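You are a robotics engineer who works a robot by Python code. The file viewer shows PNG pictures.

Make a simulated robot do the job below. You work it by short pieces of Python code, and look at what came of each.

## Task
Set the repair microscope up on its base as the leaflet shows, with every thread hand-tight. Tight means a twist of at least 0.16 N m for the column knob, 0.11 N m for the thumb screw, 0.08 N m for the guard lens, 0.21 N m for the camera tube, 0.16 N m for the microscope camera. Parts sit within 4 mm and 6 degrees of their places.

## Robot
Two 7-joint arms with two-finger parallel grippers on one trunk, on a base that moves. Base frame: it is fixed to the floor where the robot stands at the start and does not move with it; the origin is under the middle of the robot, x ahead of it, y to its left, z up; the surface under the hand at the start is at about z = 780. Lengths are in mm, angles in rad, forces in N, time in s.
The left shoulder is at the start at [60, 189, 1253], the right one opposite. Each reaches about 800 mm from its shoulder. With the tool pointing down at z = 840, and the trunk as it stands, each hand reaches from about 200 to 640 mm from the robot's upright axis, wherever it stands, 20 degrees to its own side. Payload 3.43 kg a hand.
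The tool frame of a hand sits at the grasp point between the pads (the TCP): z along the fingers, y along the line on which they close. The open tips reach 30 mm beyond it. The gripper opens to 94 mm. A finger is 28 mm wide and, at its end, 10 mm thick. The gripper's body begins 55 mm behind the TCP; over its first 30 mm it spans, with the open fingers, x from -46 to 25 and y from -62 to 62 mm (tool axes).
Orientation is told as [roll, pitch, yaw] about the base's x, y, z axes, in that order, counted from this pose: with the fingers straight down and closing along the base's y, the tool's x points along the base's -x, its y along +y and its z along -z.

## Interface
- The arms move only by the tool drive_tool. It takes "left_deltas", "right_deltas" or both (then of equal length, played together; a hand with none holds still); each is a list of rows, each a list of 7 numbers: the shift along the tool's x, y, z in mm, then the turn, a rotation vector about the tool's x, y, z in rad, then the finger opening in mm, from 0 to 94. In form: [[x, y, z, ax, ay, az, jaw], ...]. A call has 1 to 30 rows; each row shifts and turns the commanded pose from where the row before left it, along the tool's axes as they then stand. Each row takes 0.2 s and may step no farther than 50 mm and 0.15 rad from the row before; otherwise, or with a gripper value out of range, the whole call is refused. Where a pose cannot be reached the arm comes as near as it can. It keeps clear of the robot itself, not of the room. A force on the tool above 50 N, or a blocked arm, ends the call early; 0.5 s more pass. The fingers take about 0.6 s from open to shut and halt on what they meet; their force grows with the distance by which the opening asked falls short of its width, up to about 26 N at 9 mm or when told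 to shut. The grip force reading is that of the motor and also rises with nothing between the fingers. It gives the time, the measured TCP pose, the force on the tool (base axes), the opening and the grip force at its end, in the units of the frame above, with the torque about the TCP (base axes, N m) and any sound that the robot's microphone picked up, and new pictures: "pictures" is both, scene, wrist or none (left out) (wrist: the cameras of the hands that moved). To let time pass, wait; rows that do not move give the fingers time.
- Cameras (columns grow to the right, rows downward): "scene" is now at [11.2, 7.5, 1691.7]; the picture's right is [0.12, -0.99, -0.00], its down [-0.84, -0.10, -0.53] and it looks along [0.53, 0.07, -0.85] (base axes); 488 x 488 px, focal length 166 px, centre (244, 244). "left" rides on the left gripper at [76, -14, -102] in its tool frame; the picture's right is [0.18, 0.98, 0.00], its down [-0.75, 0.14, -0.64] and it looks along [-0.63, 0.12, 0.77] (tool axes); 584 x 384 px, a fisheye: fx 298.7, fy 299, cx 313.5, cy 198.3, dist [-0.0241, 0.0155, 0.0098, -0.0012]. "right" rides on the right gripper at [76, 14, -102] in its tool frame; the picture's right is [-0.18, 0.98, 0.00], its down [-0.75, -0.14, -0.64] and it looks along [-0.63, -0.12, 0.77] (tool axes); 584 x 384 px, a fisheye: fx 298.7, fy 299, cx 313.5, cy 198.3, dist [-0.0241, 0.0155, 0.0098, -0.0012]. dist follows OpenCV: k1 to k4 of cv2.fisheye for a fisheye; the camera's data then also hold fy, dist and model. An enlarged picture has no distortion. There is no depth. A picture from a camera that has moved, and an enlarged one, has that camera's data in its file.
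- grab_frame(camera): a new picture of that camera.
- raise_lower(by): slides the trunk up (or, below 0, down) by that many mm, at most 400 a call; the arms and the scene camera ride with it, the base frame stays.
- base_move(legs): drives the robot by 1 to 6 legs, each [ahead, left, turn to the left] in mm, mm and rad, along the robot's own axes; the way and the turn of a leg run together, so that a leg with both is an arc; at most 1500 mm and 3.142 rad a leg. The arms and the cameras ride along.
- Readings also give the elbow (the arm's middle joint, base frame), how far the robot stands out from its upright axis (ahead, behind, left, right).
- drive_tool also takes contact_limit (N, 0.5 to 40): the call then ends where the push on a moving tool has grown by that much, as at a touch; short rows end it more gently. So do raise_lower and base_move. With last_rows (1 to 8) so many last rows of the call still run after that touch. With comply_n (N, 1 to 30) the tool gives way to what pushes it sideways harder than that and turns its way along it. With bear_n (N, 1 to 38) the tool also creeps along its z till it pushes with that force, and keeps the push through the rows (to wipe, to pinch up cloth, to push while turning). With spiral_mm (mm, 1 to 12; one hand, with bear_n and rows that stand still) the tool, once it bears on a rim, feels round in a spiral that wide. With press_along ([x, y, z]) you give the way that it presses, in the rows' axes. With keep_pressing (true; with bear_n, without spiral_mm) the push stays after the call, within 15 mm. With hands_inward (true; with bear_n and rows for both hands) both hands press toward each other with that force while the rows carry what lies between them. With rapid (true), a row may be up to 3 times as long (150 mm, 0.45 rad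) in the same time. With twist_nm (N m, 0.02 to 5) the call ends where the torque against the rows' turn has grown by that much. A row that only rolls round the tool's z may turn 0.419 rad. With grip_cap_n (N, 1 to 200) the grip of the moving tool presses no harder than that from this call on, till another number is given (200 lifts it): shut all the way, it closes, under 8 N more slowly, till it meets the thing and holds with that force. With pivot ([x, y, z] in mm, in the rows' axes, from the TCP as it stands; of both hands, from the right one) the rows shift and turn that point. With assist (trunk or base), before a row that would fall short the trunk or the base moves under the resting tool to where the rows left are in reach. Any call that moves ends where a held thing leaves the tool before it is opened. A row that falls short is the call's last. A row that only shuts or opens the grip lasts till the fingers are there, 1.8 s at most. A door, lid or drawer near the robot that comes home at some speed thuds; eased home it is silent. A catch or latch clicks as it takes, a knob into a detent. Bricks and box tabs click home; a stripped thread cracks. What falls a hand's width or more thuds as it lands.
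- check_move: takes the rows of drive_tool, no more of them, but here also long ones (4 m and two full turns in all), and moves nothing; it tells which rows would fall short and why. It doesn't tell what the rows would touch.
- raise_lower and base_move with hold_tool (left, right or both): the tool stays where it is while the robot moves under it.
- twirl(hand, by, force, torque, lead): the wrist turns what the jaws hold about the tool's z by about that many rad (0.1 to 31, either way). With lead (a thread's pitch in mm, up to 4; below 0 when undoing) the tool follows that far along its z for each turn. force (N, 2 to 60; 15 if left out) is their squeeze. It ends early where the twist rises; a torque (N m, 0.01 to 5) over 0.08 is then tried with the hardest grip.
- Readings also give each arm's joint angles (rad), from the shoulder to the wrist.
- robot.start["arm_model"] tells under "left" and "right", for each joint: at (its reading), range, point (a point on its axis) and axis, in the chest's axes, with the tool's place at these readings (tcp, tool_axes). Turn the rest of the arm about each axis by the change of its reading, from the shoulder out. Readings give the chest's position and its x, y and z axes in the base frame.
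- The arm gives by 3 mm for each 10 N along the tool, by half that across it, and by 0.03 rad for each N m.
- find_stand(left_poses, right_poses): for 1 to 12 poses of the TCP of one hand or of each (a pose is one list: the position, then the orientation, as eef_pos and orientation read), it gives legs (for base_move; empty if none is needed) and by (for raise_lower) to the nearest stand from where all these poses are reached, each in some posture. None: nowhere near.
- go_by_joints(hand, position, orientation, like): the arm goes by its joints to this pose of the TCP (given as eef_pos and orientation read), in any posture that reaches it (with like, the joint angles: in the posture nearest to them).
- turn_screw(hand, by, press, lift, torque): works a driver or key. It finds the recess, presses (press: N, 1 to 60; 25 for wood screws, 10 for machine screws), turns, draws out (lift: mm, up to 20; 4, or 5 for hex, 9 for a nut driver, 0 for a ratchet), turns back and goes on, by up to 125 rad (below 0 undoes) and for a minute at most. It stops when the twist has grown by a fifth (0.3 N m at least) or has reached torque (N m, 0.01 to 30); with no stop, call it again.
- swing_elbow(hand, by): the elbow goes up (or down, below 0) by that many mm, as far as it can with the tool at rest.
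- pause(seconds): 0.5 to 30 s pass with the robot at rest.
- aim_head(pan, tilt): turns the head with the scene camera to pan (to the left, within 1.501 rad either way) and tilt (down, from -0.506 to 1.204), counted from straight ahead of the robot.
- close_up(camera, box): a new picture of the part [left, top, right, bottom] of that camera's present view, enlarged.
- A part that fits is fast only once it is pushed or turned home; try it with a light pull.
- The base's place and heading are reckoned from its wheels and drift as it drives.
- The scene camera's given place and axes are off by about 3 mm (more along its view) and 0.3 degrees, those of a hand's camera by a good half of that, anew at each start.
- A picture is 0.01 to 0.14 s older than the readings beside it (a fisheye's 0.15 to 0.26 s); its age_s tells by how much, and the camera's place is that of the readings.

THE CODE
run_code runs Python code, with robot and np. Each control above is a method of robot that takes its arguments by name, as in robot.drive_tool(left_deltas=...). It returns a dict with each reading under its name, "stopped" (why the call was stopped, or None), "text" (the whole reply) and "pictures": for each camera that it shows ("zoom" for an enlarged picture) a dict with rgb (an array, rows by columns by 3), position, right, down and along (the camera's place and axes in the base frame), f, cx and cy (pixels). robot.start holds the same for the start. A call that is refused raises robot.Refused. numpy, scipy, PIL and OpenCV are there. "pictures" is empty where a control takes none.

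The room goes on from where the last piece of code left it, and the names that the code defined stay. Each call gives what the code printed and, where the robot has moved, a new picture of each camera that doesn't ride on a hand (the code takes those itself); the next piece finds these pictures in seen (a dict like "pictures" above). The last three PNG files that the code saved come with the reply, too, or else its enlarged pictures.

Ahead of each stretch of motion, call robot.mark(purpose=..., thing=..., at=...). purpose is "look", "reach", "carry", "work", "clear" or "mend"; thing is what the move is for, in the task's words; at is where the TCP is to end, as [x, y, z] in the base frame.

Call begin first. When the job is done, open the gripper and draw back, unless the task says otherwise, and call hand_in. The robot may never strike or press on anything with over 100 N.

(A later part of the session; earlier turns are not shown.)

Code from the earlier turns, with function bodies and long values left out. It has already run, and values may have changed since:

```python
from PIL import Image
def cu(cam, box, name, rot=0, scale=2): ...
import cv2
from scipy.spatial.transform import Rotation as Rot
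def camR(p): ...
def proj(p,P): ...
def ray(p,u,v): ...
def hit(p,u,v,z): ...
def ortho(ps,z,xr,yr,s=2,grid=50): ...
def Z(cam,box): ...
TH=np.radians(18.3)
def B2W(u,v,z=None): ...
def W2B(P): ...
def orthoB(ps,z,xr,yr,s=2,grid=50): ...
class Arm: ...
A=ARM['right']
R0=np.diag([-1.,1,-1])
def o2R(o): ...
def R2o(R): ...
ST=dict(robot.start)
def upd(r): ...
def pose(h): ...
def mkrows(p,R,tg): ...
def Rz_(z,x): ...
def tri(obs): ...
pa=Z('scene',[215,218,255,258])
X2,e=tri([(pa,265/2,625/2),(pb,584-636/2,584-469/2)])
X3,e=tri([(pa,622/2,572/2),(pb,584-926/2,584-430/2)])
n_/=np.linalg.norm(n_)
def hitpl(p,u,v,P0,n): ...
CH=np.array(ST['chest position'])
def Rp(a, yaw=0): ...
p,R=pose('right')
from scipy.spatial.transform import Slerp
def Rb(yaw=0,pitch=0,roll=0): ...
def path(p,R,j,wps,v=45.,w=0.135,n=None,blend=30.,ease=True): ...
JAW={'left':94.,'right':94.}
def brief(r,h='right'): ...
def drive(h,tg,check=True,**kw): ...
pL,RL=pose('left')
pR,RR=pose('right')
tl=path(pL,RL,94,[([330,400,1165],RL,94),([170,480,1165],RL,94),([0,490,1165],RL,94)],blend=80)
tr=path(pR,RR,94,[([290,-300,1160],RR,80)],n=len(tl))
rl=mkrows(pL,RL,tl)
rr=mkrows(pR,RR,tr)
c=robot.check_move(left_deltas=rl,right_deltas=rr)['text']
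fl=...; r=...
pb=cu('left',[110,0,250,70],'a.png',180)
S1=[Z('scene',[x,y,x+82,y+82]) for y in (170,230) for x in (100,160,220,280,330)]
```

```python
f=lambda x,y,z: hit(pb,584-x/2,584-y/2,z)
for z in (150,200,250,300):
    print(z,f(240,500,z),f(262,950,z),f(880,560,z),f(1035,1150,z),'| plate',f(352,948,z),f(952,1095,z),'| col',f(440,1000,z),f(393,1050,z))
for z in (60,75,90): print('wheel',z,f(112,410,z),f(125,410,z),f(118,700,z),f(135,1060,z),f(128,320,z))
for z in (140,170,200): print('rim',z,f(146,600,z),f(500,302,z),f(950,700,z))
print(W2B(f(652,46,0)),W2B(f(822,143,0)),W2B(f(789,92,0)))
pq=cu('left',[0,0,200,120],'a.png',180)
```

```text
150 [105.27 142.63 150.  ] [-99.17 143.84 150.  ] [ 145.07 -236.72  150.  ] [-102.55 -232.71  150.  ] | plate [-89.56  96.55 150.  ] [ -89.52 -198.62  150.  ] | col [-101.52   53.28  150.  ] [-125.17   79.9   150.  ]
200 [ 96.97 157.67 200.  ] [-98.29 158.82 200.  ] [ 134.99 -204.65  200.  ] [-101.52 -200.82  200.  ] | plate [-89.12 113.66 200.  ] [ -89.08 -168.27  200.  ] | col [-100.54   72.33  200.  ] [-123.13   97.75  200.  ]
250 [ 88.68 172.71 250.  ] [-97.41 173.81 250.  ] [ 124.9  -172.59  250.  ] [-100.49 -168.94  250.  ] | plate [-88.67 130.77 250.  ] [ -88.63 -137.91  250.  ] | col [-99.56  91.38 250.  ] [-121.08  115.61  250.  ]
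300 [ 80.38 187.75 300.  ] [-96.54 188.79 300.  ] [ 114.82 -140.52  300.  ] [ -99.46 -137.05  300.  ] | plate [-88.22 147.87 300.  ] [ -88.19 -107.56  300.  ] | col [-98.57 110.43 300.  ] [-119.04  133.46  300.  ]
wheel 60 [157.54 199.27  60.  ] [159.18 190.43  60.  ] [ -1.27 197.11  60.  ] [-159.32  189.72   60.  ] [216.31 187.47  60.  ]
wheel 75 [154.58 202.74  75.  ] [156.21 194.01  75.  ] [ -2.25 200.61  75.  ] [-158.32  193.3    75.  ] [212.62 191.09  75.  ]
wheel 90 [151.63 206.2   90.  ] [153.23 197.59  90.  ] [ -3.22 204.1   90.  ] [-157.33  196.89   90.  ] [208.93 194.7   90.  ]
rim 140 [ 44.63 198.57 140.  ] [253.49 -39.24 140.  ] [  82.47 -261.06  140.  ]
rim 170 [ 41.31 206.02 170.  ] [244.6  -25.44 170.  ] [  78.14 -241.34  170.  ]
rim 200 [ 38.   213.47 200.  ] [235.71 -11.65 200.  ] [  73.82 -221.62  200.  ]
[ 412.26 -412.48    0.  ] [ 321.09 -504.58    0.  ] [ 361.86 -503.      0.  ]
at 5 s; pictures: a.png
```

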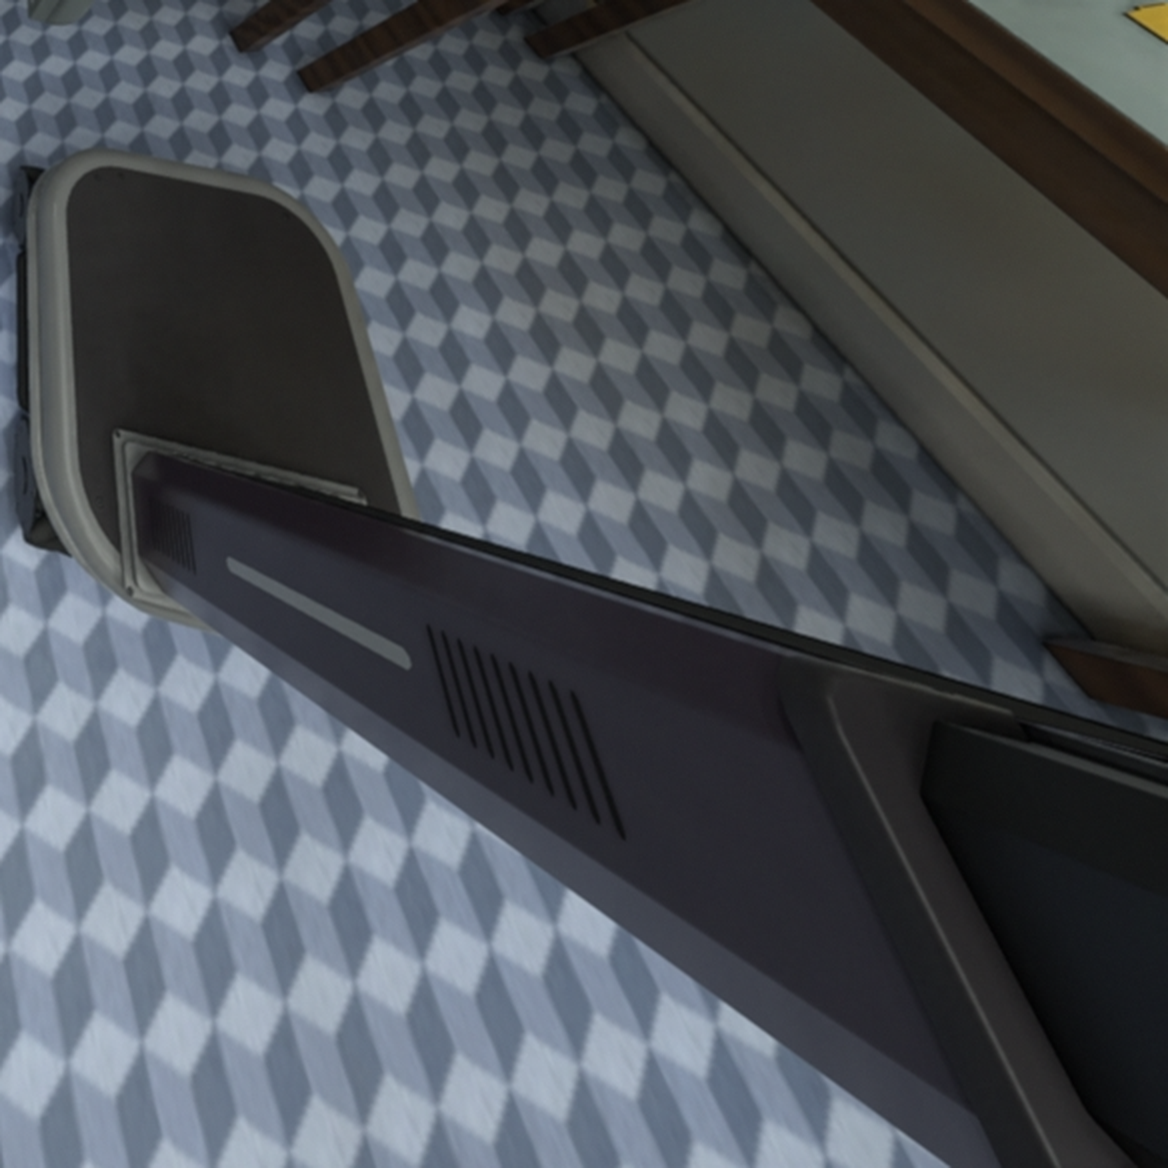

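```python
CH=np.array(ST['chest position']); p,R=pose('right')
for (xx,yy,yaw) in ((40,-188,0),(20,-60,0.6),(0,-20,0.8),(-20,-40,0.8),(60,20,1.2)):
    q=np.array(ST['right_joint angles'])
    tg=[(np.array([330,-200,990.]),Rp(0),0),(np.array([200,-188,890.]),Rp(0.9),0),(np.array([40,-188,890.]),Rp(1.3),0)]+[(np.array([xx,yy,z]),Rp(1.3,yaw),0) for z in range(910,1140,10)]
    ok=[]
    for t in tg:
        q,e=A.ik(t[0]-CH,t[1],q); ok.append(int(e))
    print(xx,yy,ok); print(robot.check_move(right_deltas=mkrows(p,R,tg))['text'][:260])
```

```text
40 -188 [0, 0, 0, 0, 0, 0, 0, 0, 0, 0, 0, 0, 0, 0, 0, 0, 0, 0, 0, 0, 0, 0, 0, 0, 0, 0]
right hand would fall short: row 16, 17, 18, 19, 20, 21, 22, 23, 24, 25, 26 (row 16: the arm would meet the robot's body; short by 8.0 mm and 0.0 rad; no clear posture reaches the last pose from here; it does with the base 0.0 mm ahead and 100.0 to the left; w
20 -60 [0, 0, 0, 21, 20, 19, 18, 17, 16, 16, 15, 15, 14, 14, 14, 15, 15, 16, 17, 17, 19, 20, 22, 24, 26, 28]
right hand would fall short: row 4, 5, 6, 7, 8, 9, 10, 11, 12, 13, 14, 15, 16, 17, 18, 19, 20, 21, 22, 23, 24, 25, 26 (row 4: joint 6 at its end (1 is at the shoulder); short by 34.0 mm and 0.157 rad; the last pose is in reach with the trunk moved by -150.0 mm
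0 -20 [0, 0, 0, 41, 41, 40, 39, 39, 38, 38, 38, 38, 38, 39, 39, 40, 40, 41, 42, 44, 45, 47, 48, 50, 53, 55]
right hand would fall short: row 4, 5, 6, 7, 8, 9, 10, 11, 12, 13, 14, 15, 16, 17, 18, 19, 20, 21, 22, 23, 24, 25, 26 (row 4: the arm would meet the robot's body; short by 78.0 mm and 0.349 rad; no clear posture reaches the last pose from here; it does with th
-20 -40 [0, 0, 0, 35, 34, 33, 32, 32, 31, 31, 31, 30, 30, 31, 31, 31, 32, 33, 34, 35, 36, 38, 39, 41, 42, 43]
right hand would fall short: row 4, 5, 6, 7, 8, 9, 10, 11, 12, 13, 14, 15, 16, 17, 18, 19, 20, 21, 22, 23, 24, 25, 26 (row 4: the arm would meet the robot's body; short by 70.0 mm and 0.349 rad; no clear posture reaches the last pose from here; it does with th
60 20 [0, 0, 0, 76, 76, 75, 75, 75, 75, 75, 75, 76, 76, 77, 78, 79, 80, 81, 82, 84, 86, 88, 90, 92, 95, 97]
right hand would fall short: row 4, 5, 6, 7, 8, 9, 10, 11, 12, 13, 14, 15, 16, 17, 18, 19, 20, 21, 22, 23, 24, 25, 26 (row 4: joint 6 at its end (1 is at the shoulder); short by 131.0 mm and 0.75 rad; no clear posture reaches the last pose from here; it does w
at 5 s; pictures: scene
```

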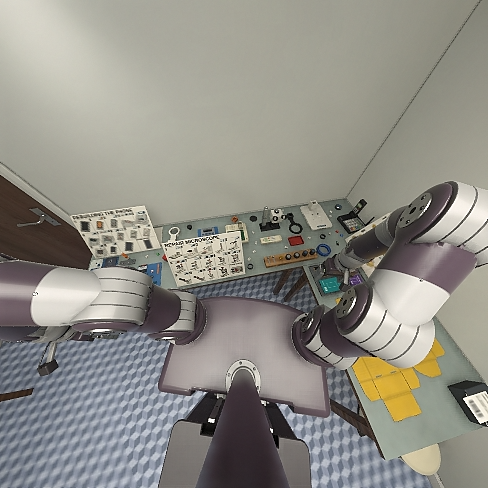

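```python
robot.mark(purpose='look',thing='clearance of my chest over the leaflet',at=[-30,470,1080])
p,R=pose('left')
r=drive('left',path(p,R,94,[([-30,470,1080],o2R([-0.75,0,0]),94)])); brief(r,'left'); print(r['stands out'])
fl=robot.grab_frame(camera='left')['pictures']['left']; Image.fromarray(fl['rgb']).rotate(180).resize((1168,768),Image.LANCZOS).save('a.png')
```

```text
CHECK: left hand would fall short: row 6, 7, 8 (row 6: joint 6 at its end (1 is at the shoulder); short by 5.0 mm and 0.035 rad; no clear posture reaches the last pose from here; it does with the base 100.0 mm ahead and 0.0 to the left; it does with the tool turned by [-0.192, 0.14, -0.122] rad about the base axes; with assist the robot looks for a place from which the rows are in reach)
Traceback (most recent call last):
  File "code20", line 4, in <module>
    r=drive('left',path(p,R,94,[([-30,470,1080],o2R([-0.75,0,0]),94)])); brief(r,'left'); print(r['stands out'])
  File "code16", line 36, in drive
    if 'fall short' in c: print('CHECK:',c); raise RuntimeError('short')
                                             ^^^^^^^^^^^^^^^^^^^^^^^^^^^
RuntimeError: short
at 5 s; pictures: scene
```

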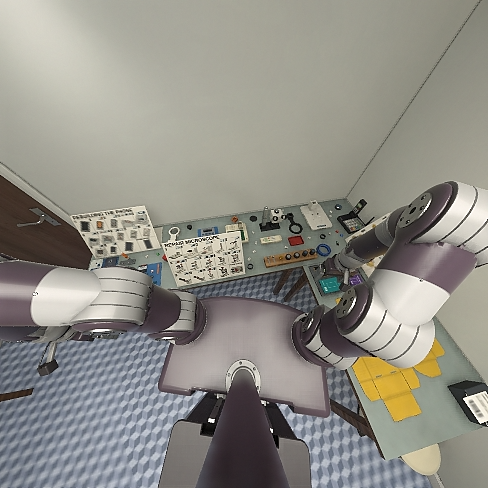

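```python
p,R=pose('left')
r=drive('left',path(p,R,94,[([-20,410,1080],o2R([-0.72,0,0]),94)])); brief(r,'left'); print(r['stands out'])
fl=robot.grab_frame(camera='left')['pictures']['left']; Image.fromarray(fl['rgb']).rotate(180).resize((1168,768),Image.LANCZOS).save('a.png')
```

```text
t=7.5 left B=[ 109.91  395.7  1081.7 ] eul=[-41.37   0.   -18.19] F=[ 0.44 -0.88  0.8 ] T=[-0.   -0.01 -0.02] w=94.2 g=0.2 q=[ 1.79  0.73  0.43  1.73 -0.18  0.96 -1.63] chest=1342.2 stopped=None
    left joints allow a turn about the tool's z of : [1.222, -4.538]
[340.0, 230.0, 598.0, 354.0]
at 8 s; pictures: scene, a.png
```

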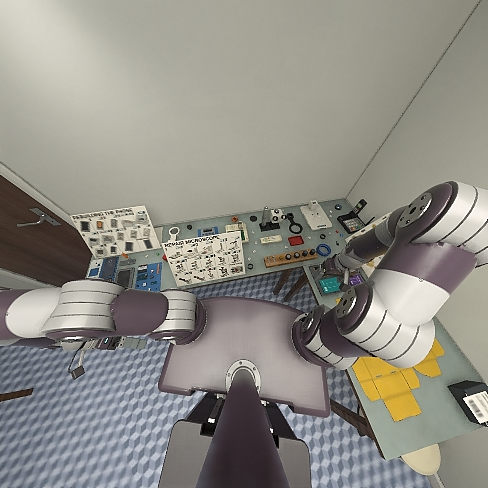

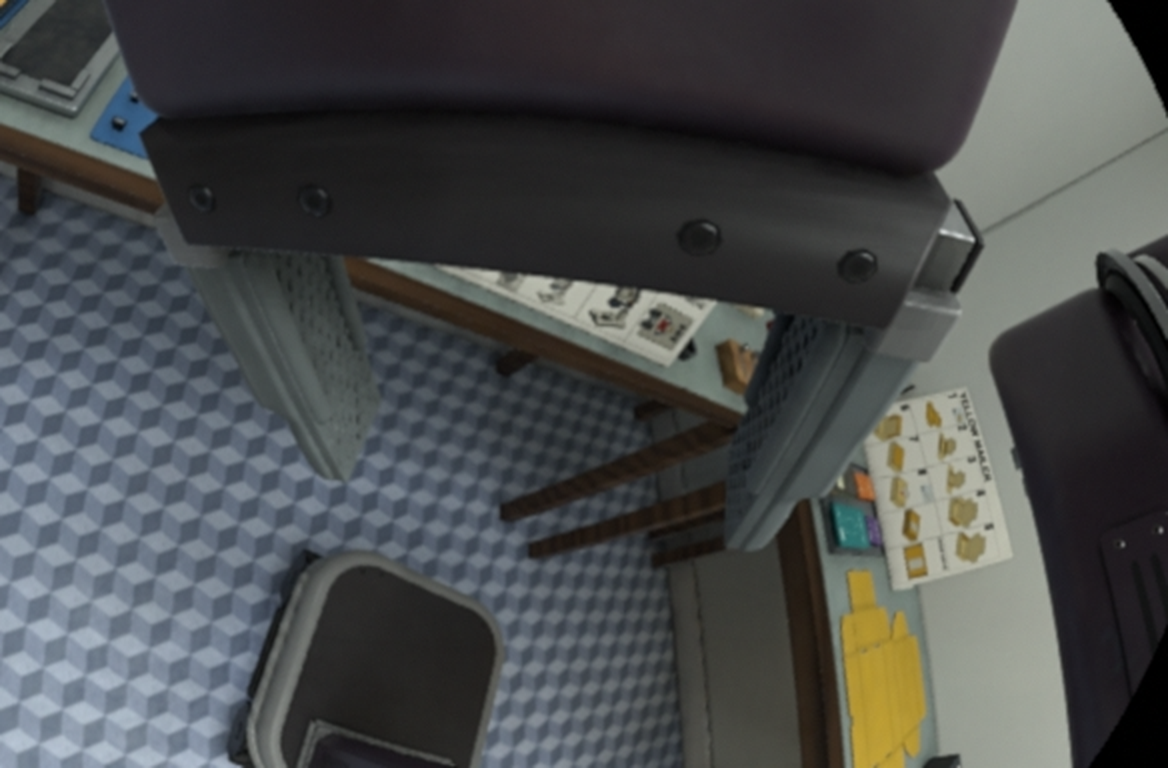

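```python
print(fl['position'])
for x,y in ((990,355),(1010,450),(1040,560),(1070,750),(1098,270)):
    print([hitpl(fl,584-x/2,384-y/2,np.array([0,yy,0]),np.array([0,1.,0])) for yy in (240,150,0)])
print([hitpl(fl,584-910/2,384-388/2,np.array([0,yy,0]),np.array([0,1.,0])) for yy in (240,150,0)])
```

```text
[ -97.6  465.6 1168.2]
[array([  74.83,  240.  , 1162.7 ]), array([ 143.62,  150.  , 1160.5 ]), array([ 258.27,    0.  , 1156.84])]
[array([  27.22,  240.  , 1157.73]), array([  77.01,  150.  , 1153.55]), array([ 160.  ,    0.  , 1146.59])]
[array([ -20.22,  240.  , 1158.7 ]), array([  10.65,  150.  , 1154.91]), array([  62.1 ,    0.  , 1148.59])]
[array([ -87.21,  240.  , 1159.27]), array([ -83.06,  150.  , 1155.71]), array([ -76.15,    0.  , 1149.77])]
[array([  90.25,  240.  , 1226.94]), array([ 165.18,  150.  , 1250.38]), array([ 290.08,    0.  , 1289.43])]
[array([  76.75,  240.  , 1121.05]), array([ 146.31,  150.  , 1102.24]), array([ 262.24,    0.  , 1070.9 ])]
at 8 s; pictures: none, as the robot has not moved
```

```python
OFF=np.zeros(2)
def B2W(u,v,z=None):
    u=u-OFF[0]; v=v-OFF[1]
    x=u*np.cos(TH)-v*np.sin(TH); y=u*np.sin(TH)+v*np.cos(TH)
    return np.array([x,y]) if z is None else np.array([x,y,z])
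def W2B(P):
    P=np.asarray(P,float); u=P[...,0]*np.cos(TH)+P[...,1]*np.sin(TH)+OFF[0]; v=-P[...,0]*np.sin(TH)+P[...,1]*np.cos(TH)+OFF[1]
    return np.stack([u,v]+([P[...,2]] if P.shape[-1]==3 else []),-1)
def leg_to(u,v,hd=0.,cur=None):
    x,y,h=cur if cur is not None else ST['robot x, y, heading']; d=B2W(u,v)-[x,y]; d=np.array([[np.cos(h),np.sin(h)],[-np.sin(h),np.cos(h)]])@d; t=TH+hd-h
    if abs(t)>1e-4: d=np.linalg.solve(np.array([[np.sin(t),np.cos(t)-1],[1-np.cos(t),np.sin(t)]])/t,d)
    return [float(d[0]),float(d[1]),float(t)]
def where():
    x,y,h=ST['robot x, y, heading']; print('robot at',W2B([x,y]),'heading',round(np.degrees(h-TH),2))
robot.mark(purpose='reach',thing='stage plate (drive up to the bench)',at=list(B2W(750,-460,1160)))
L=leg_to(250,-145); print(L)
r=upd(robot.base_move(legs=[L])); print(r['text']); where()
full=robot.grab_frame(camera='scene')['pictures']['scene']
S2=[Z('scene',[x,y,x+82,y+82]) for y in (170,245) for x in (80,155,230,305)]
Image.fromarray(orthoB([full]+S2,780,(300,1050),(-1100,550),1.1)).save('a.png')
```

```text
[269.349542831554, -102.42926771161447, 0.3173952531149623]
t: 10.1
left_eef_pos: [130.5, 323.9, 1082.0]
left_orientation: [-0.723, 0.004, 0.335]
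left_contact_force: [0.7, 0.0, -0.4]
left_ft_torque: [0.03, -0.02, -0.01]
left_width: 94.2
left_gripper_force: 0.0
left_joint angles: [1.789, 0.731, 0.433, 1.731, -0.175, 0.962, -1.632]
left_elbow: [140.0, 366.5, 1492.4]
right_eef_pos: [653.2, -247.1, 1160.8]
right_orientation: [-0.004, 0.0, 0.329]
right_contact_force: [0.3, -0.6, -0.3]
right_ft_torque: [0.02, -0.01, 0.03]
right_width: 80.3
right_gripper_force: 0.0
right_joint angles: [0.452, 0.068, 0.548, 2.185, -0.007, 0.34, -0.443]
right_elbow: [531.8, -233.7, 1609.9]
trunk travel left (down, up): [-914.0, 76.0]
robot x, y, heading: [280.3, -54.6, 0.336]
stands out: [340.0, 249.0, 598.0, 355.0]
chest position: [282.4, -57.8, 1342.2]
chest axes: [[0.9455, 0.3255, -0.0001], [-0.3255, 0.9455, -0.0007], [-0.0001, 0.0007, 1.0]]
head pan, tilt: [0.122, 1.007]
robot at [ 248.98 -139.85] heading 0.95
at 10 s; pictures: scene, a.png
```

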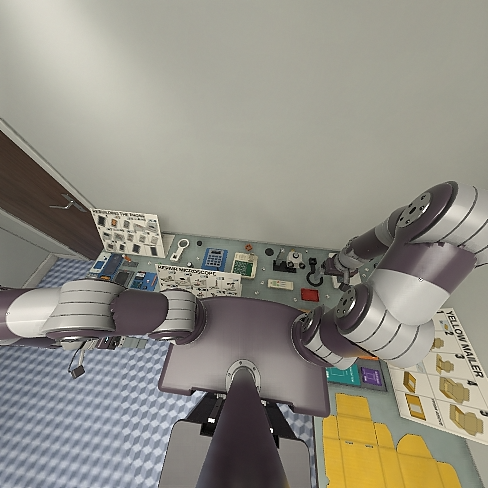

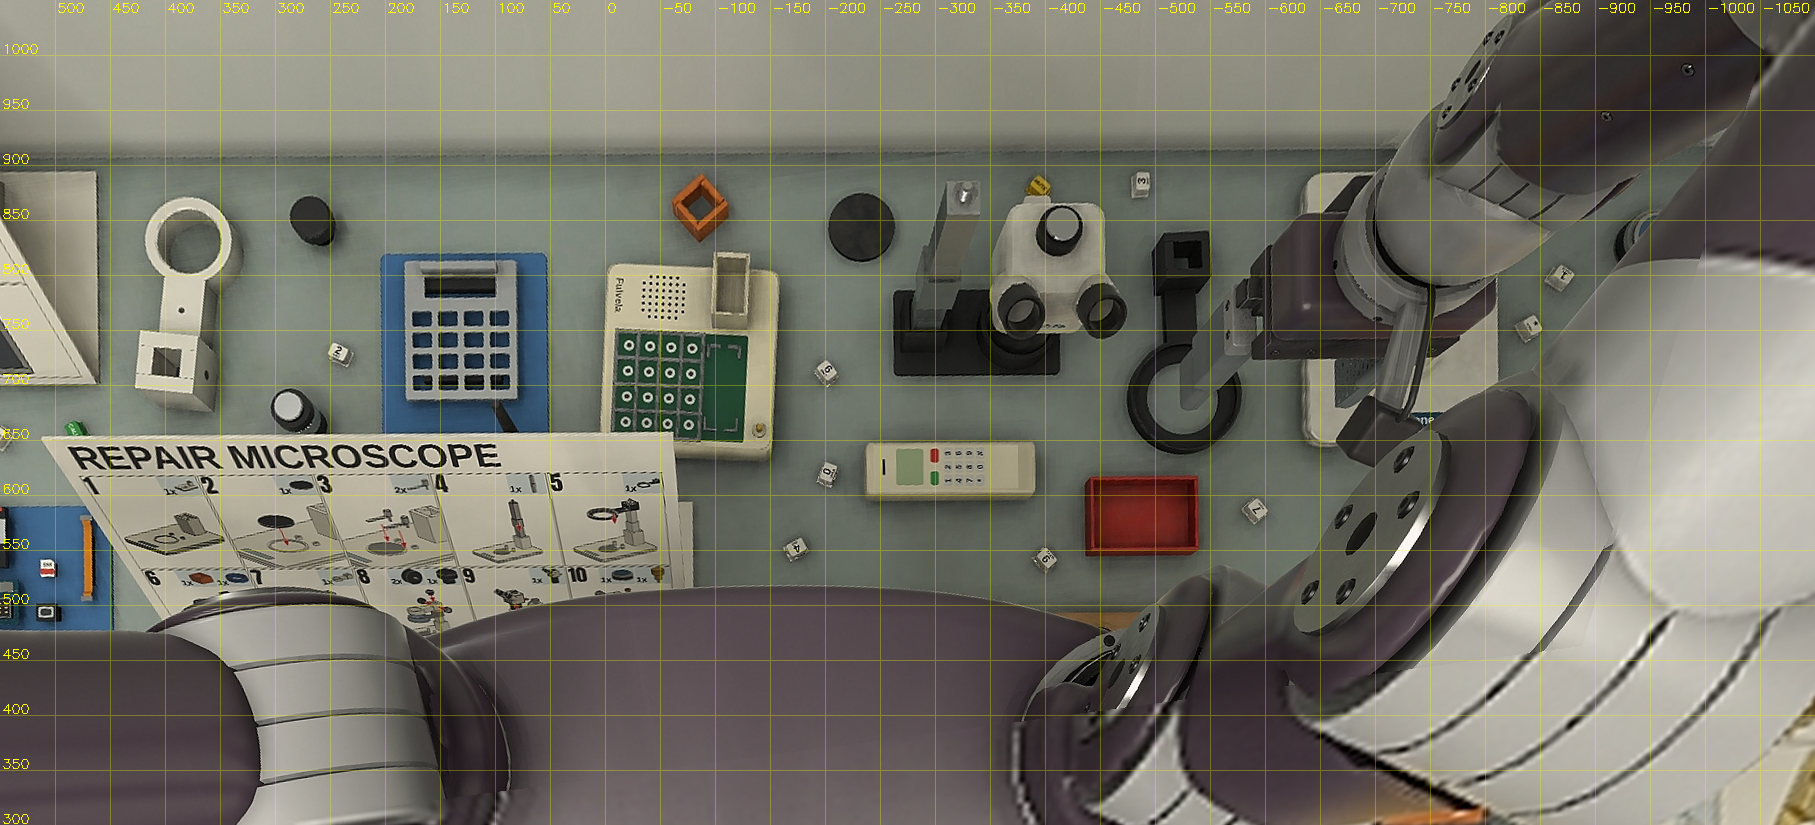

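```python
def tool2w(h,Pt):
    p,R=pose(h); return np.atleast_2d(Pt)@R.T+p
def draw_box(im,p,P8,sc,col=(0,255,0)):
    uv=(proj(p,P8)+0.0)*sc
    for a in range(8):
        for b in range(a):
            if bin(a^b).count('1')==1: cv2.line(im,tuple(np.round(uv[a]).astype(int)),tuple(np.round(uv[b]).astype(int)),col,1,cv2.LINE_AA)
def box8(x,y,z): return np.array([[a,b,c] for a in x for b in y for c in z],float)
def big(p,sc=2): return np.array(Image.fromarray(p['rgb']).resize((p['rgb'].shape[1]*sc,p['rgb'].shape[0]*sc),Image.LANCZOS))
pg=Z('scene',[315,225,385,295]); im=big(pg)
draw_box(im,pg,tool2w('right',box8((-46,25),(-55,55),(-55,-100))),2)
draw_box(im,pg,tool2w('right',box8((-14,14),(40,50),(30,-55))),2,(255,0,0))
draw_box(im,pg,tool2w('right',box8((61,91),(-1,29),(-102,-130))),2,(0,255,255))
Image.fromarray(im).save('a.png')
p=cu('scene',[50,315,130,395],'b.png')
p=cu('scene',[160,215,230,285],'c.png')
```

```text
at 10 s; pictures: a.png, b.png, c.png
```

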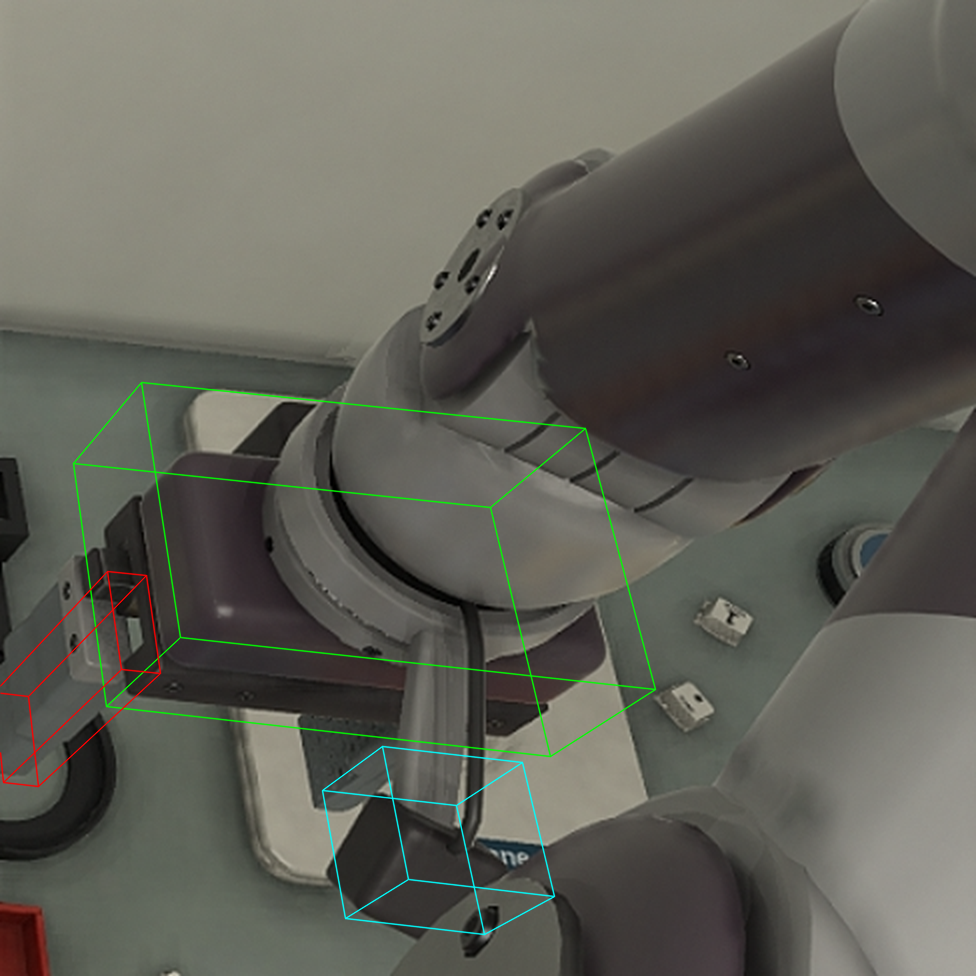

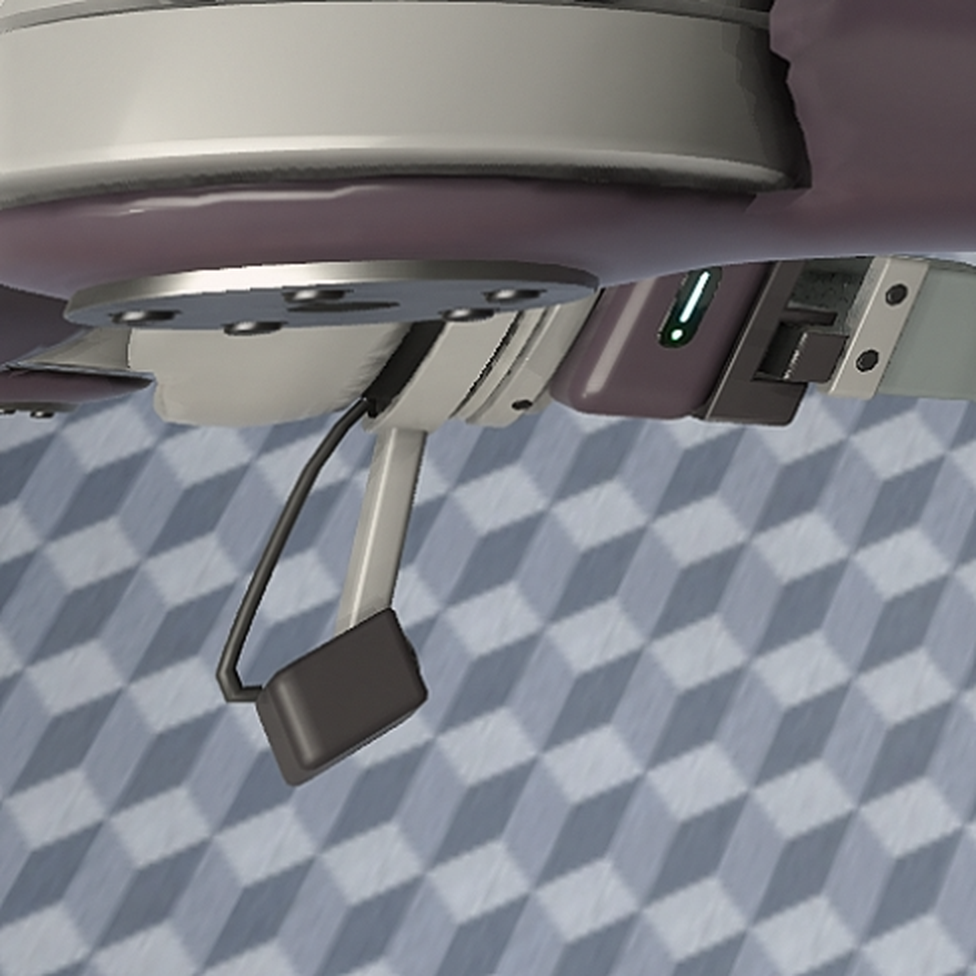

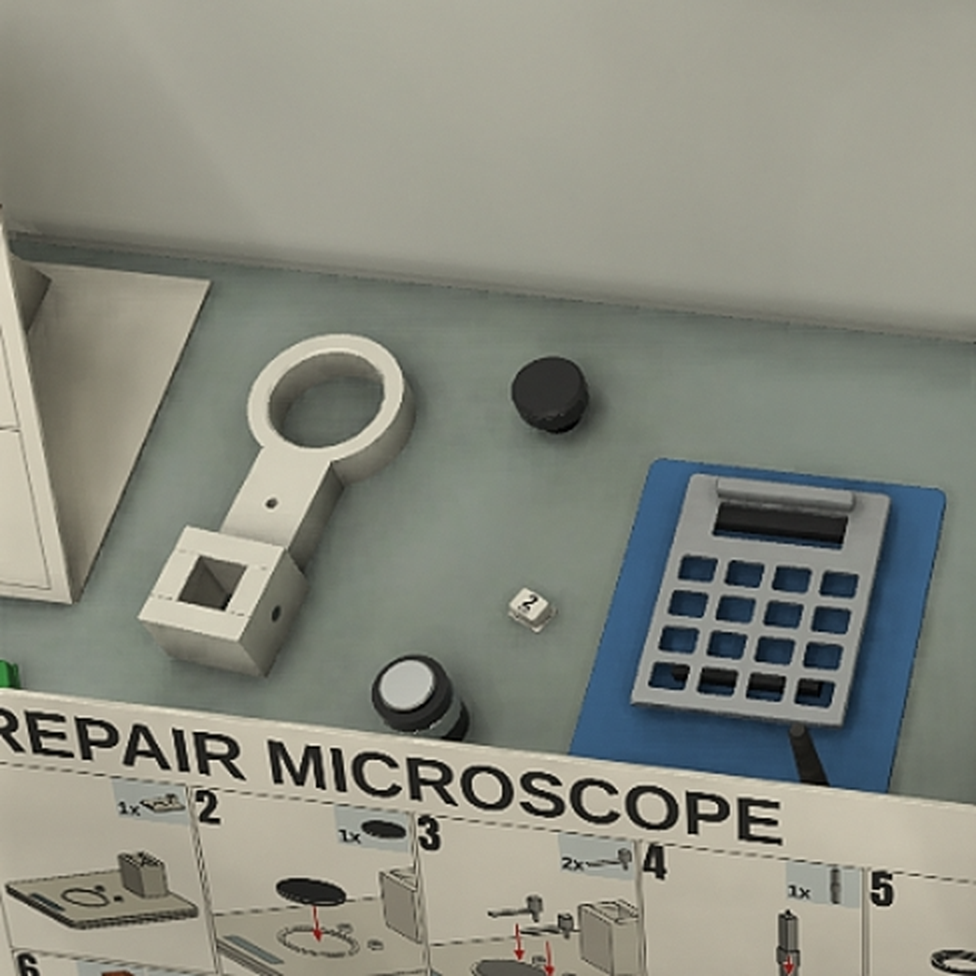

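```python
import os,glob
fs=sorted(glob.glob('*_zoom.png')); print(len(fs),fs[:40])
im=Image.open(fs[0]); print(im.info)
```

```text
0 []
Traceback (most recent call last):
  File "code25", line 4, in <module>
    im=Image.open(fs[0]); print(im.info)
                  ~~^^^
IndexError: list index out of range
at 10 s; pictures: none, as the robot has not moved
```

```python
robot.mark(purpose='reach',thing='stage plate (drive up to the bench)',at=list(B2W(745,-455,1160)))
L=leg_to(452,-156); print(L)
r=upd(robot.base_move(legs=[L])); print(r['stopped'],r['t']); where()
fl=robot.grab_frame(camera='left')['pictures']['left']; Image.fromarray(fl['rgb']).rotate(180).resize((1168,768),Image.LANCZOS).save('a.png')
fr=robot.grab_frame(camera='right')['pictures']['right']; Image.fromarray(fr['rgb']).rotate(180).resize((1168,768),Image.LANCZOS).save('b.png')
full=robot.grab_frame(camera='scene')['pictures']['scene']
S3=[Z('scene',[x,y,x+82,y+82]) for y in (230,) for x in (130,205,280,355)]
Image.fromarray(orthoB([full]+S3,780,(550,1050),(-1100,550),1.1)).save('c.png')
```

```text
[202.8812846256044, -17.834460535962386, -0.016604746885037713]
None 12.2
robot at [ 447.68 -159.43] heading -0.25
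at 12 s; pictures: scene, a.png, b.png, c.png
```

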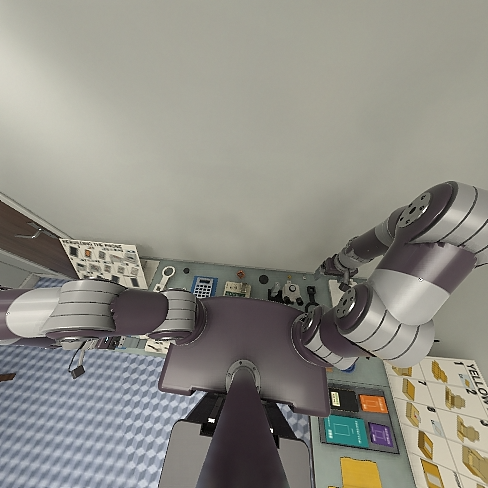

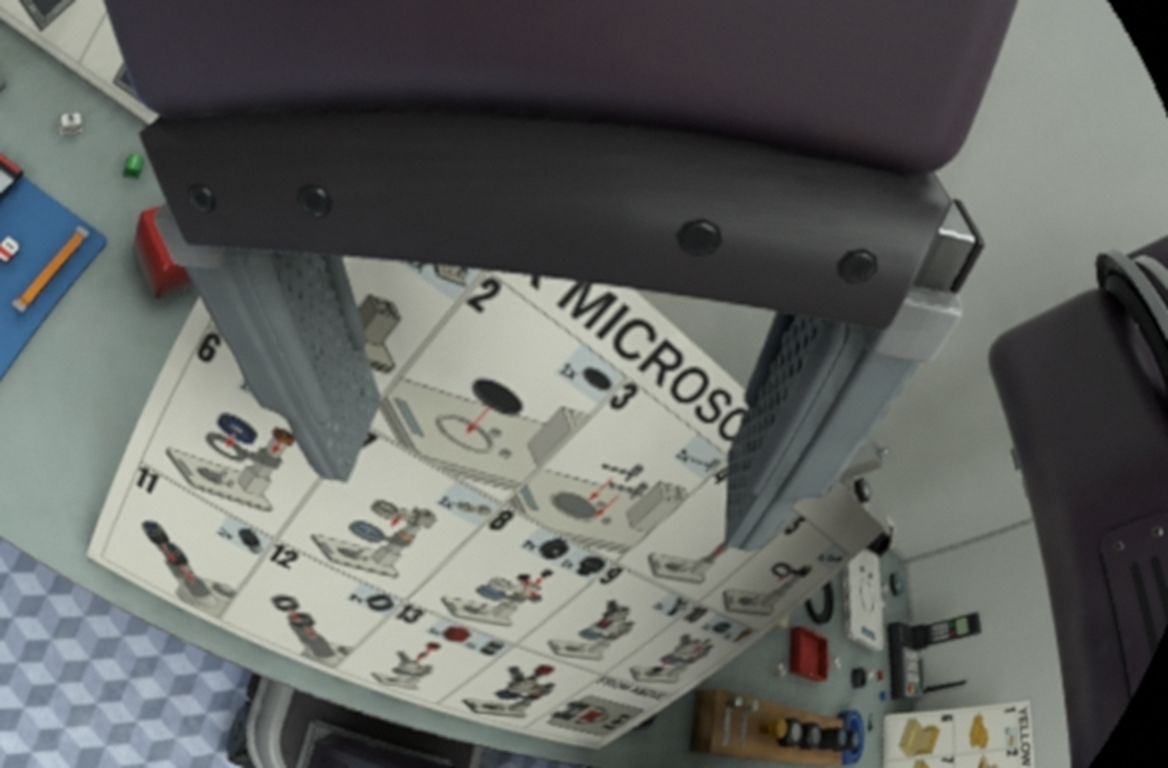

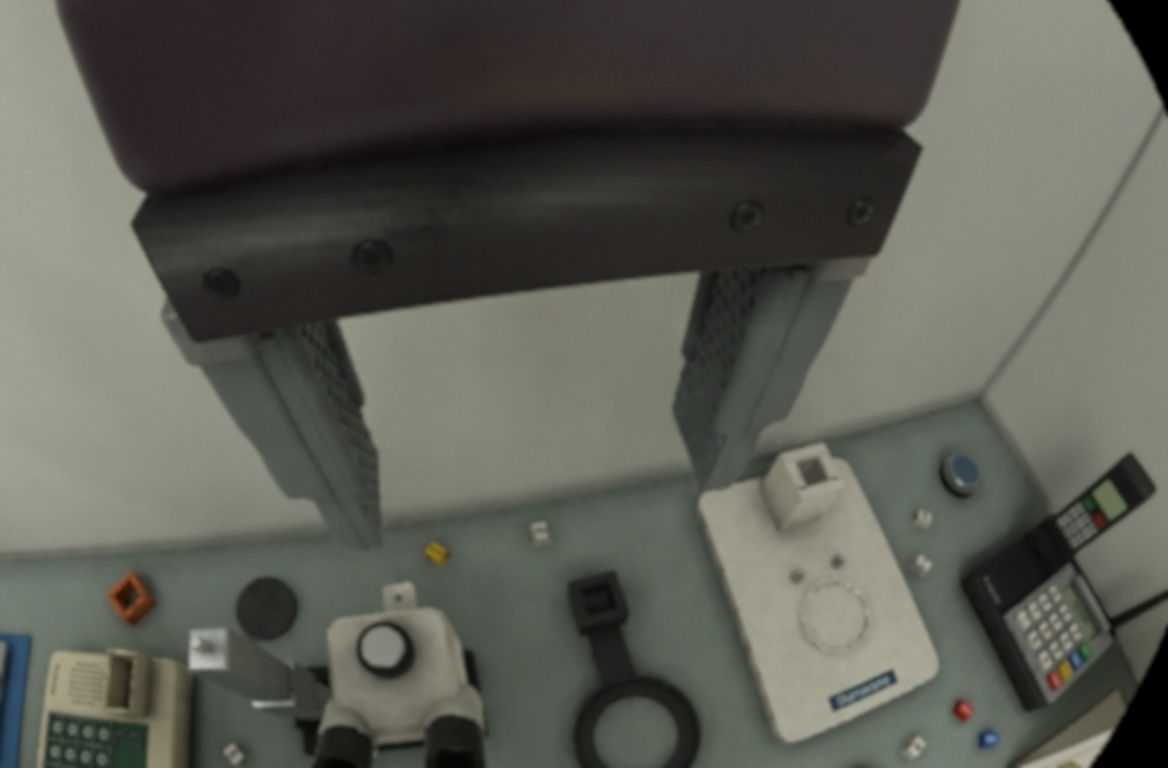

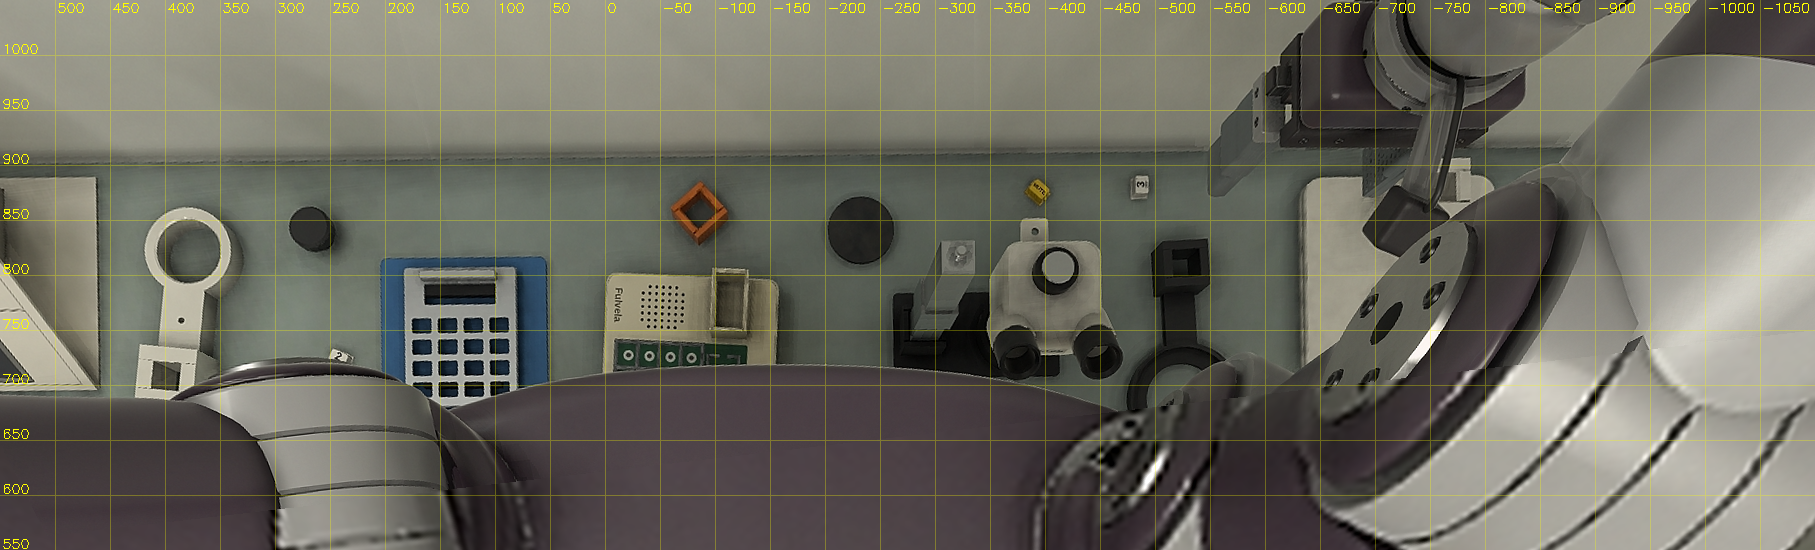

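```python
def Bp(P): return B2W(P[0],P[1],P[2])
def look(cam,PB,half=None,mm=None):
    "enlarged picture centred on bench point PB; mm = half width of the field at that point"
    f=robot.grab_frame(camera=cam)['pictures'][cam]; Pw=Bp(PB); u,v=proj(f,Pw)[0]; H,Wd=f['rgb'].shape[:2]
    if half is None: half=max(mm*f['f']/np.linalg.norm(Pw-f['position']),24)
    b=[max(0,u-half),max(0,v-half),min(Wd,u+half),min(H,v+half)]
    return Z(cam,np.round(b))
def show(p,name,sc=2,ov=None,rot=None):
    "ov: list of polylines (bench coords)"
    im=big(p,sc)
    for k,L in enumerate(ov or []):
        col=[(0,255,0),(255,60,60),(0,255,255),(255,255,0),(255,0,255)][k%5]
        L=np.atleast_2d(np.array(L,float)); W=B2W(L[:,0],L[:,1]); uv=(proj(p,np.c_[W[0],W[1],L[:,2]]))*sc-0.5
        if len(uv)==1: cv2.drawMarker(im,tuple(np.round(uv[0]).astype(int)),col,cv2.MARKER_CROSS,14,1)
        else: cv2.polylines(im,[np.round(uv*16).astype(np.int32)],False,col,1,cv2.LINE_AA,4)
    if rot is None: rot=p['rgb'].shape[0]!=488
    if rot: im=im[::-1,::-1]
    Image.fromarray(np.ascontiguousarray(im)).save(name)
def px(p,x,y,sc=2):
    "pixel in a shown picture -> (p,u,v)"
    n=p['rgb'].shape[0]
    return (p,x/sc,y/sc) if n==488 else (p,p['rgb'].shape[1]-x/sc,n-y/sc)
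def hB(p,x,y,z,sc=2): return W2B(hit(*px(p,x,y,sc),z))
def tB(*obs):
    X,e=tri([px(*o) for o in obs]); return W2B(X),e
V1={}
V1['base']=look('right',[790,-715,800],mm=120); show(V1['base'],'a.png')
V1['head']=look('right',[770,-350,860],mm=110); show(V1['head'],'b.png')
V1['sock']=look('right',[850,-715,840],mm=55)
V1['brk']=look('right',[750,-520,790],mm=110); show(V1['brk'],'c.png')
V1['plate']=look('right',[840,-232,783],mm=70); V1['lens']=look('right',[820,-945,790],mm=70); V1['full']=fr
V1['wall']=[look('right',[900,v,780],mm=110) for v in (-100,-300,-500,-700,-900)]
```

```text
at 12 s; pictures: a.png, b.png, c.png
```

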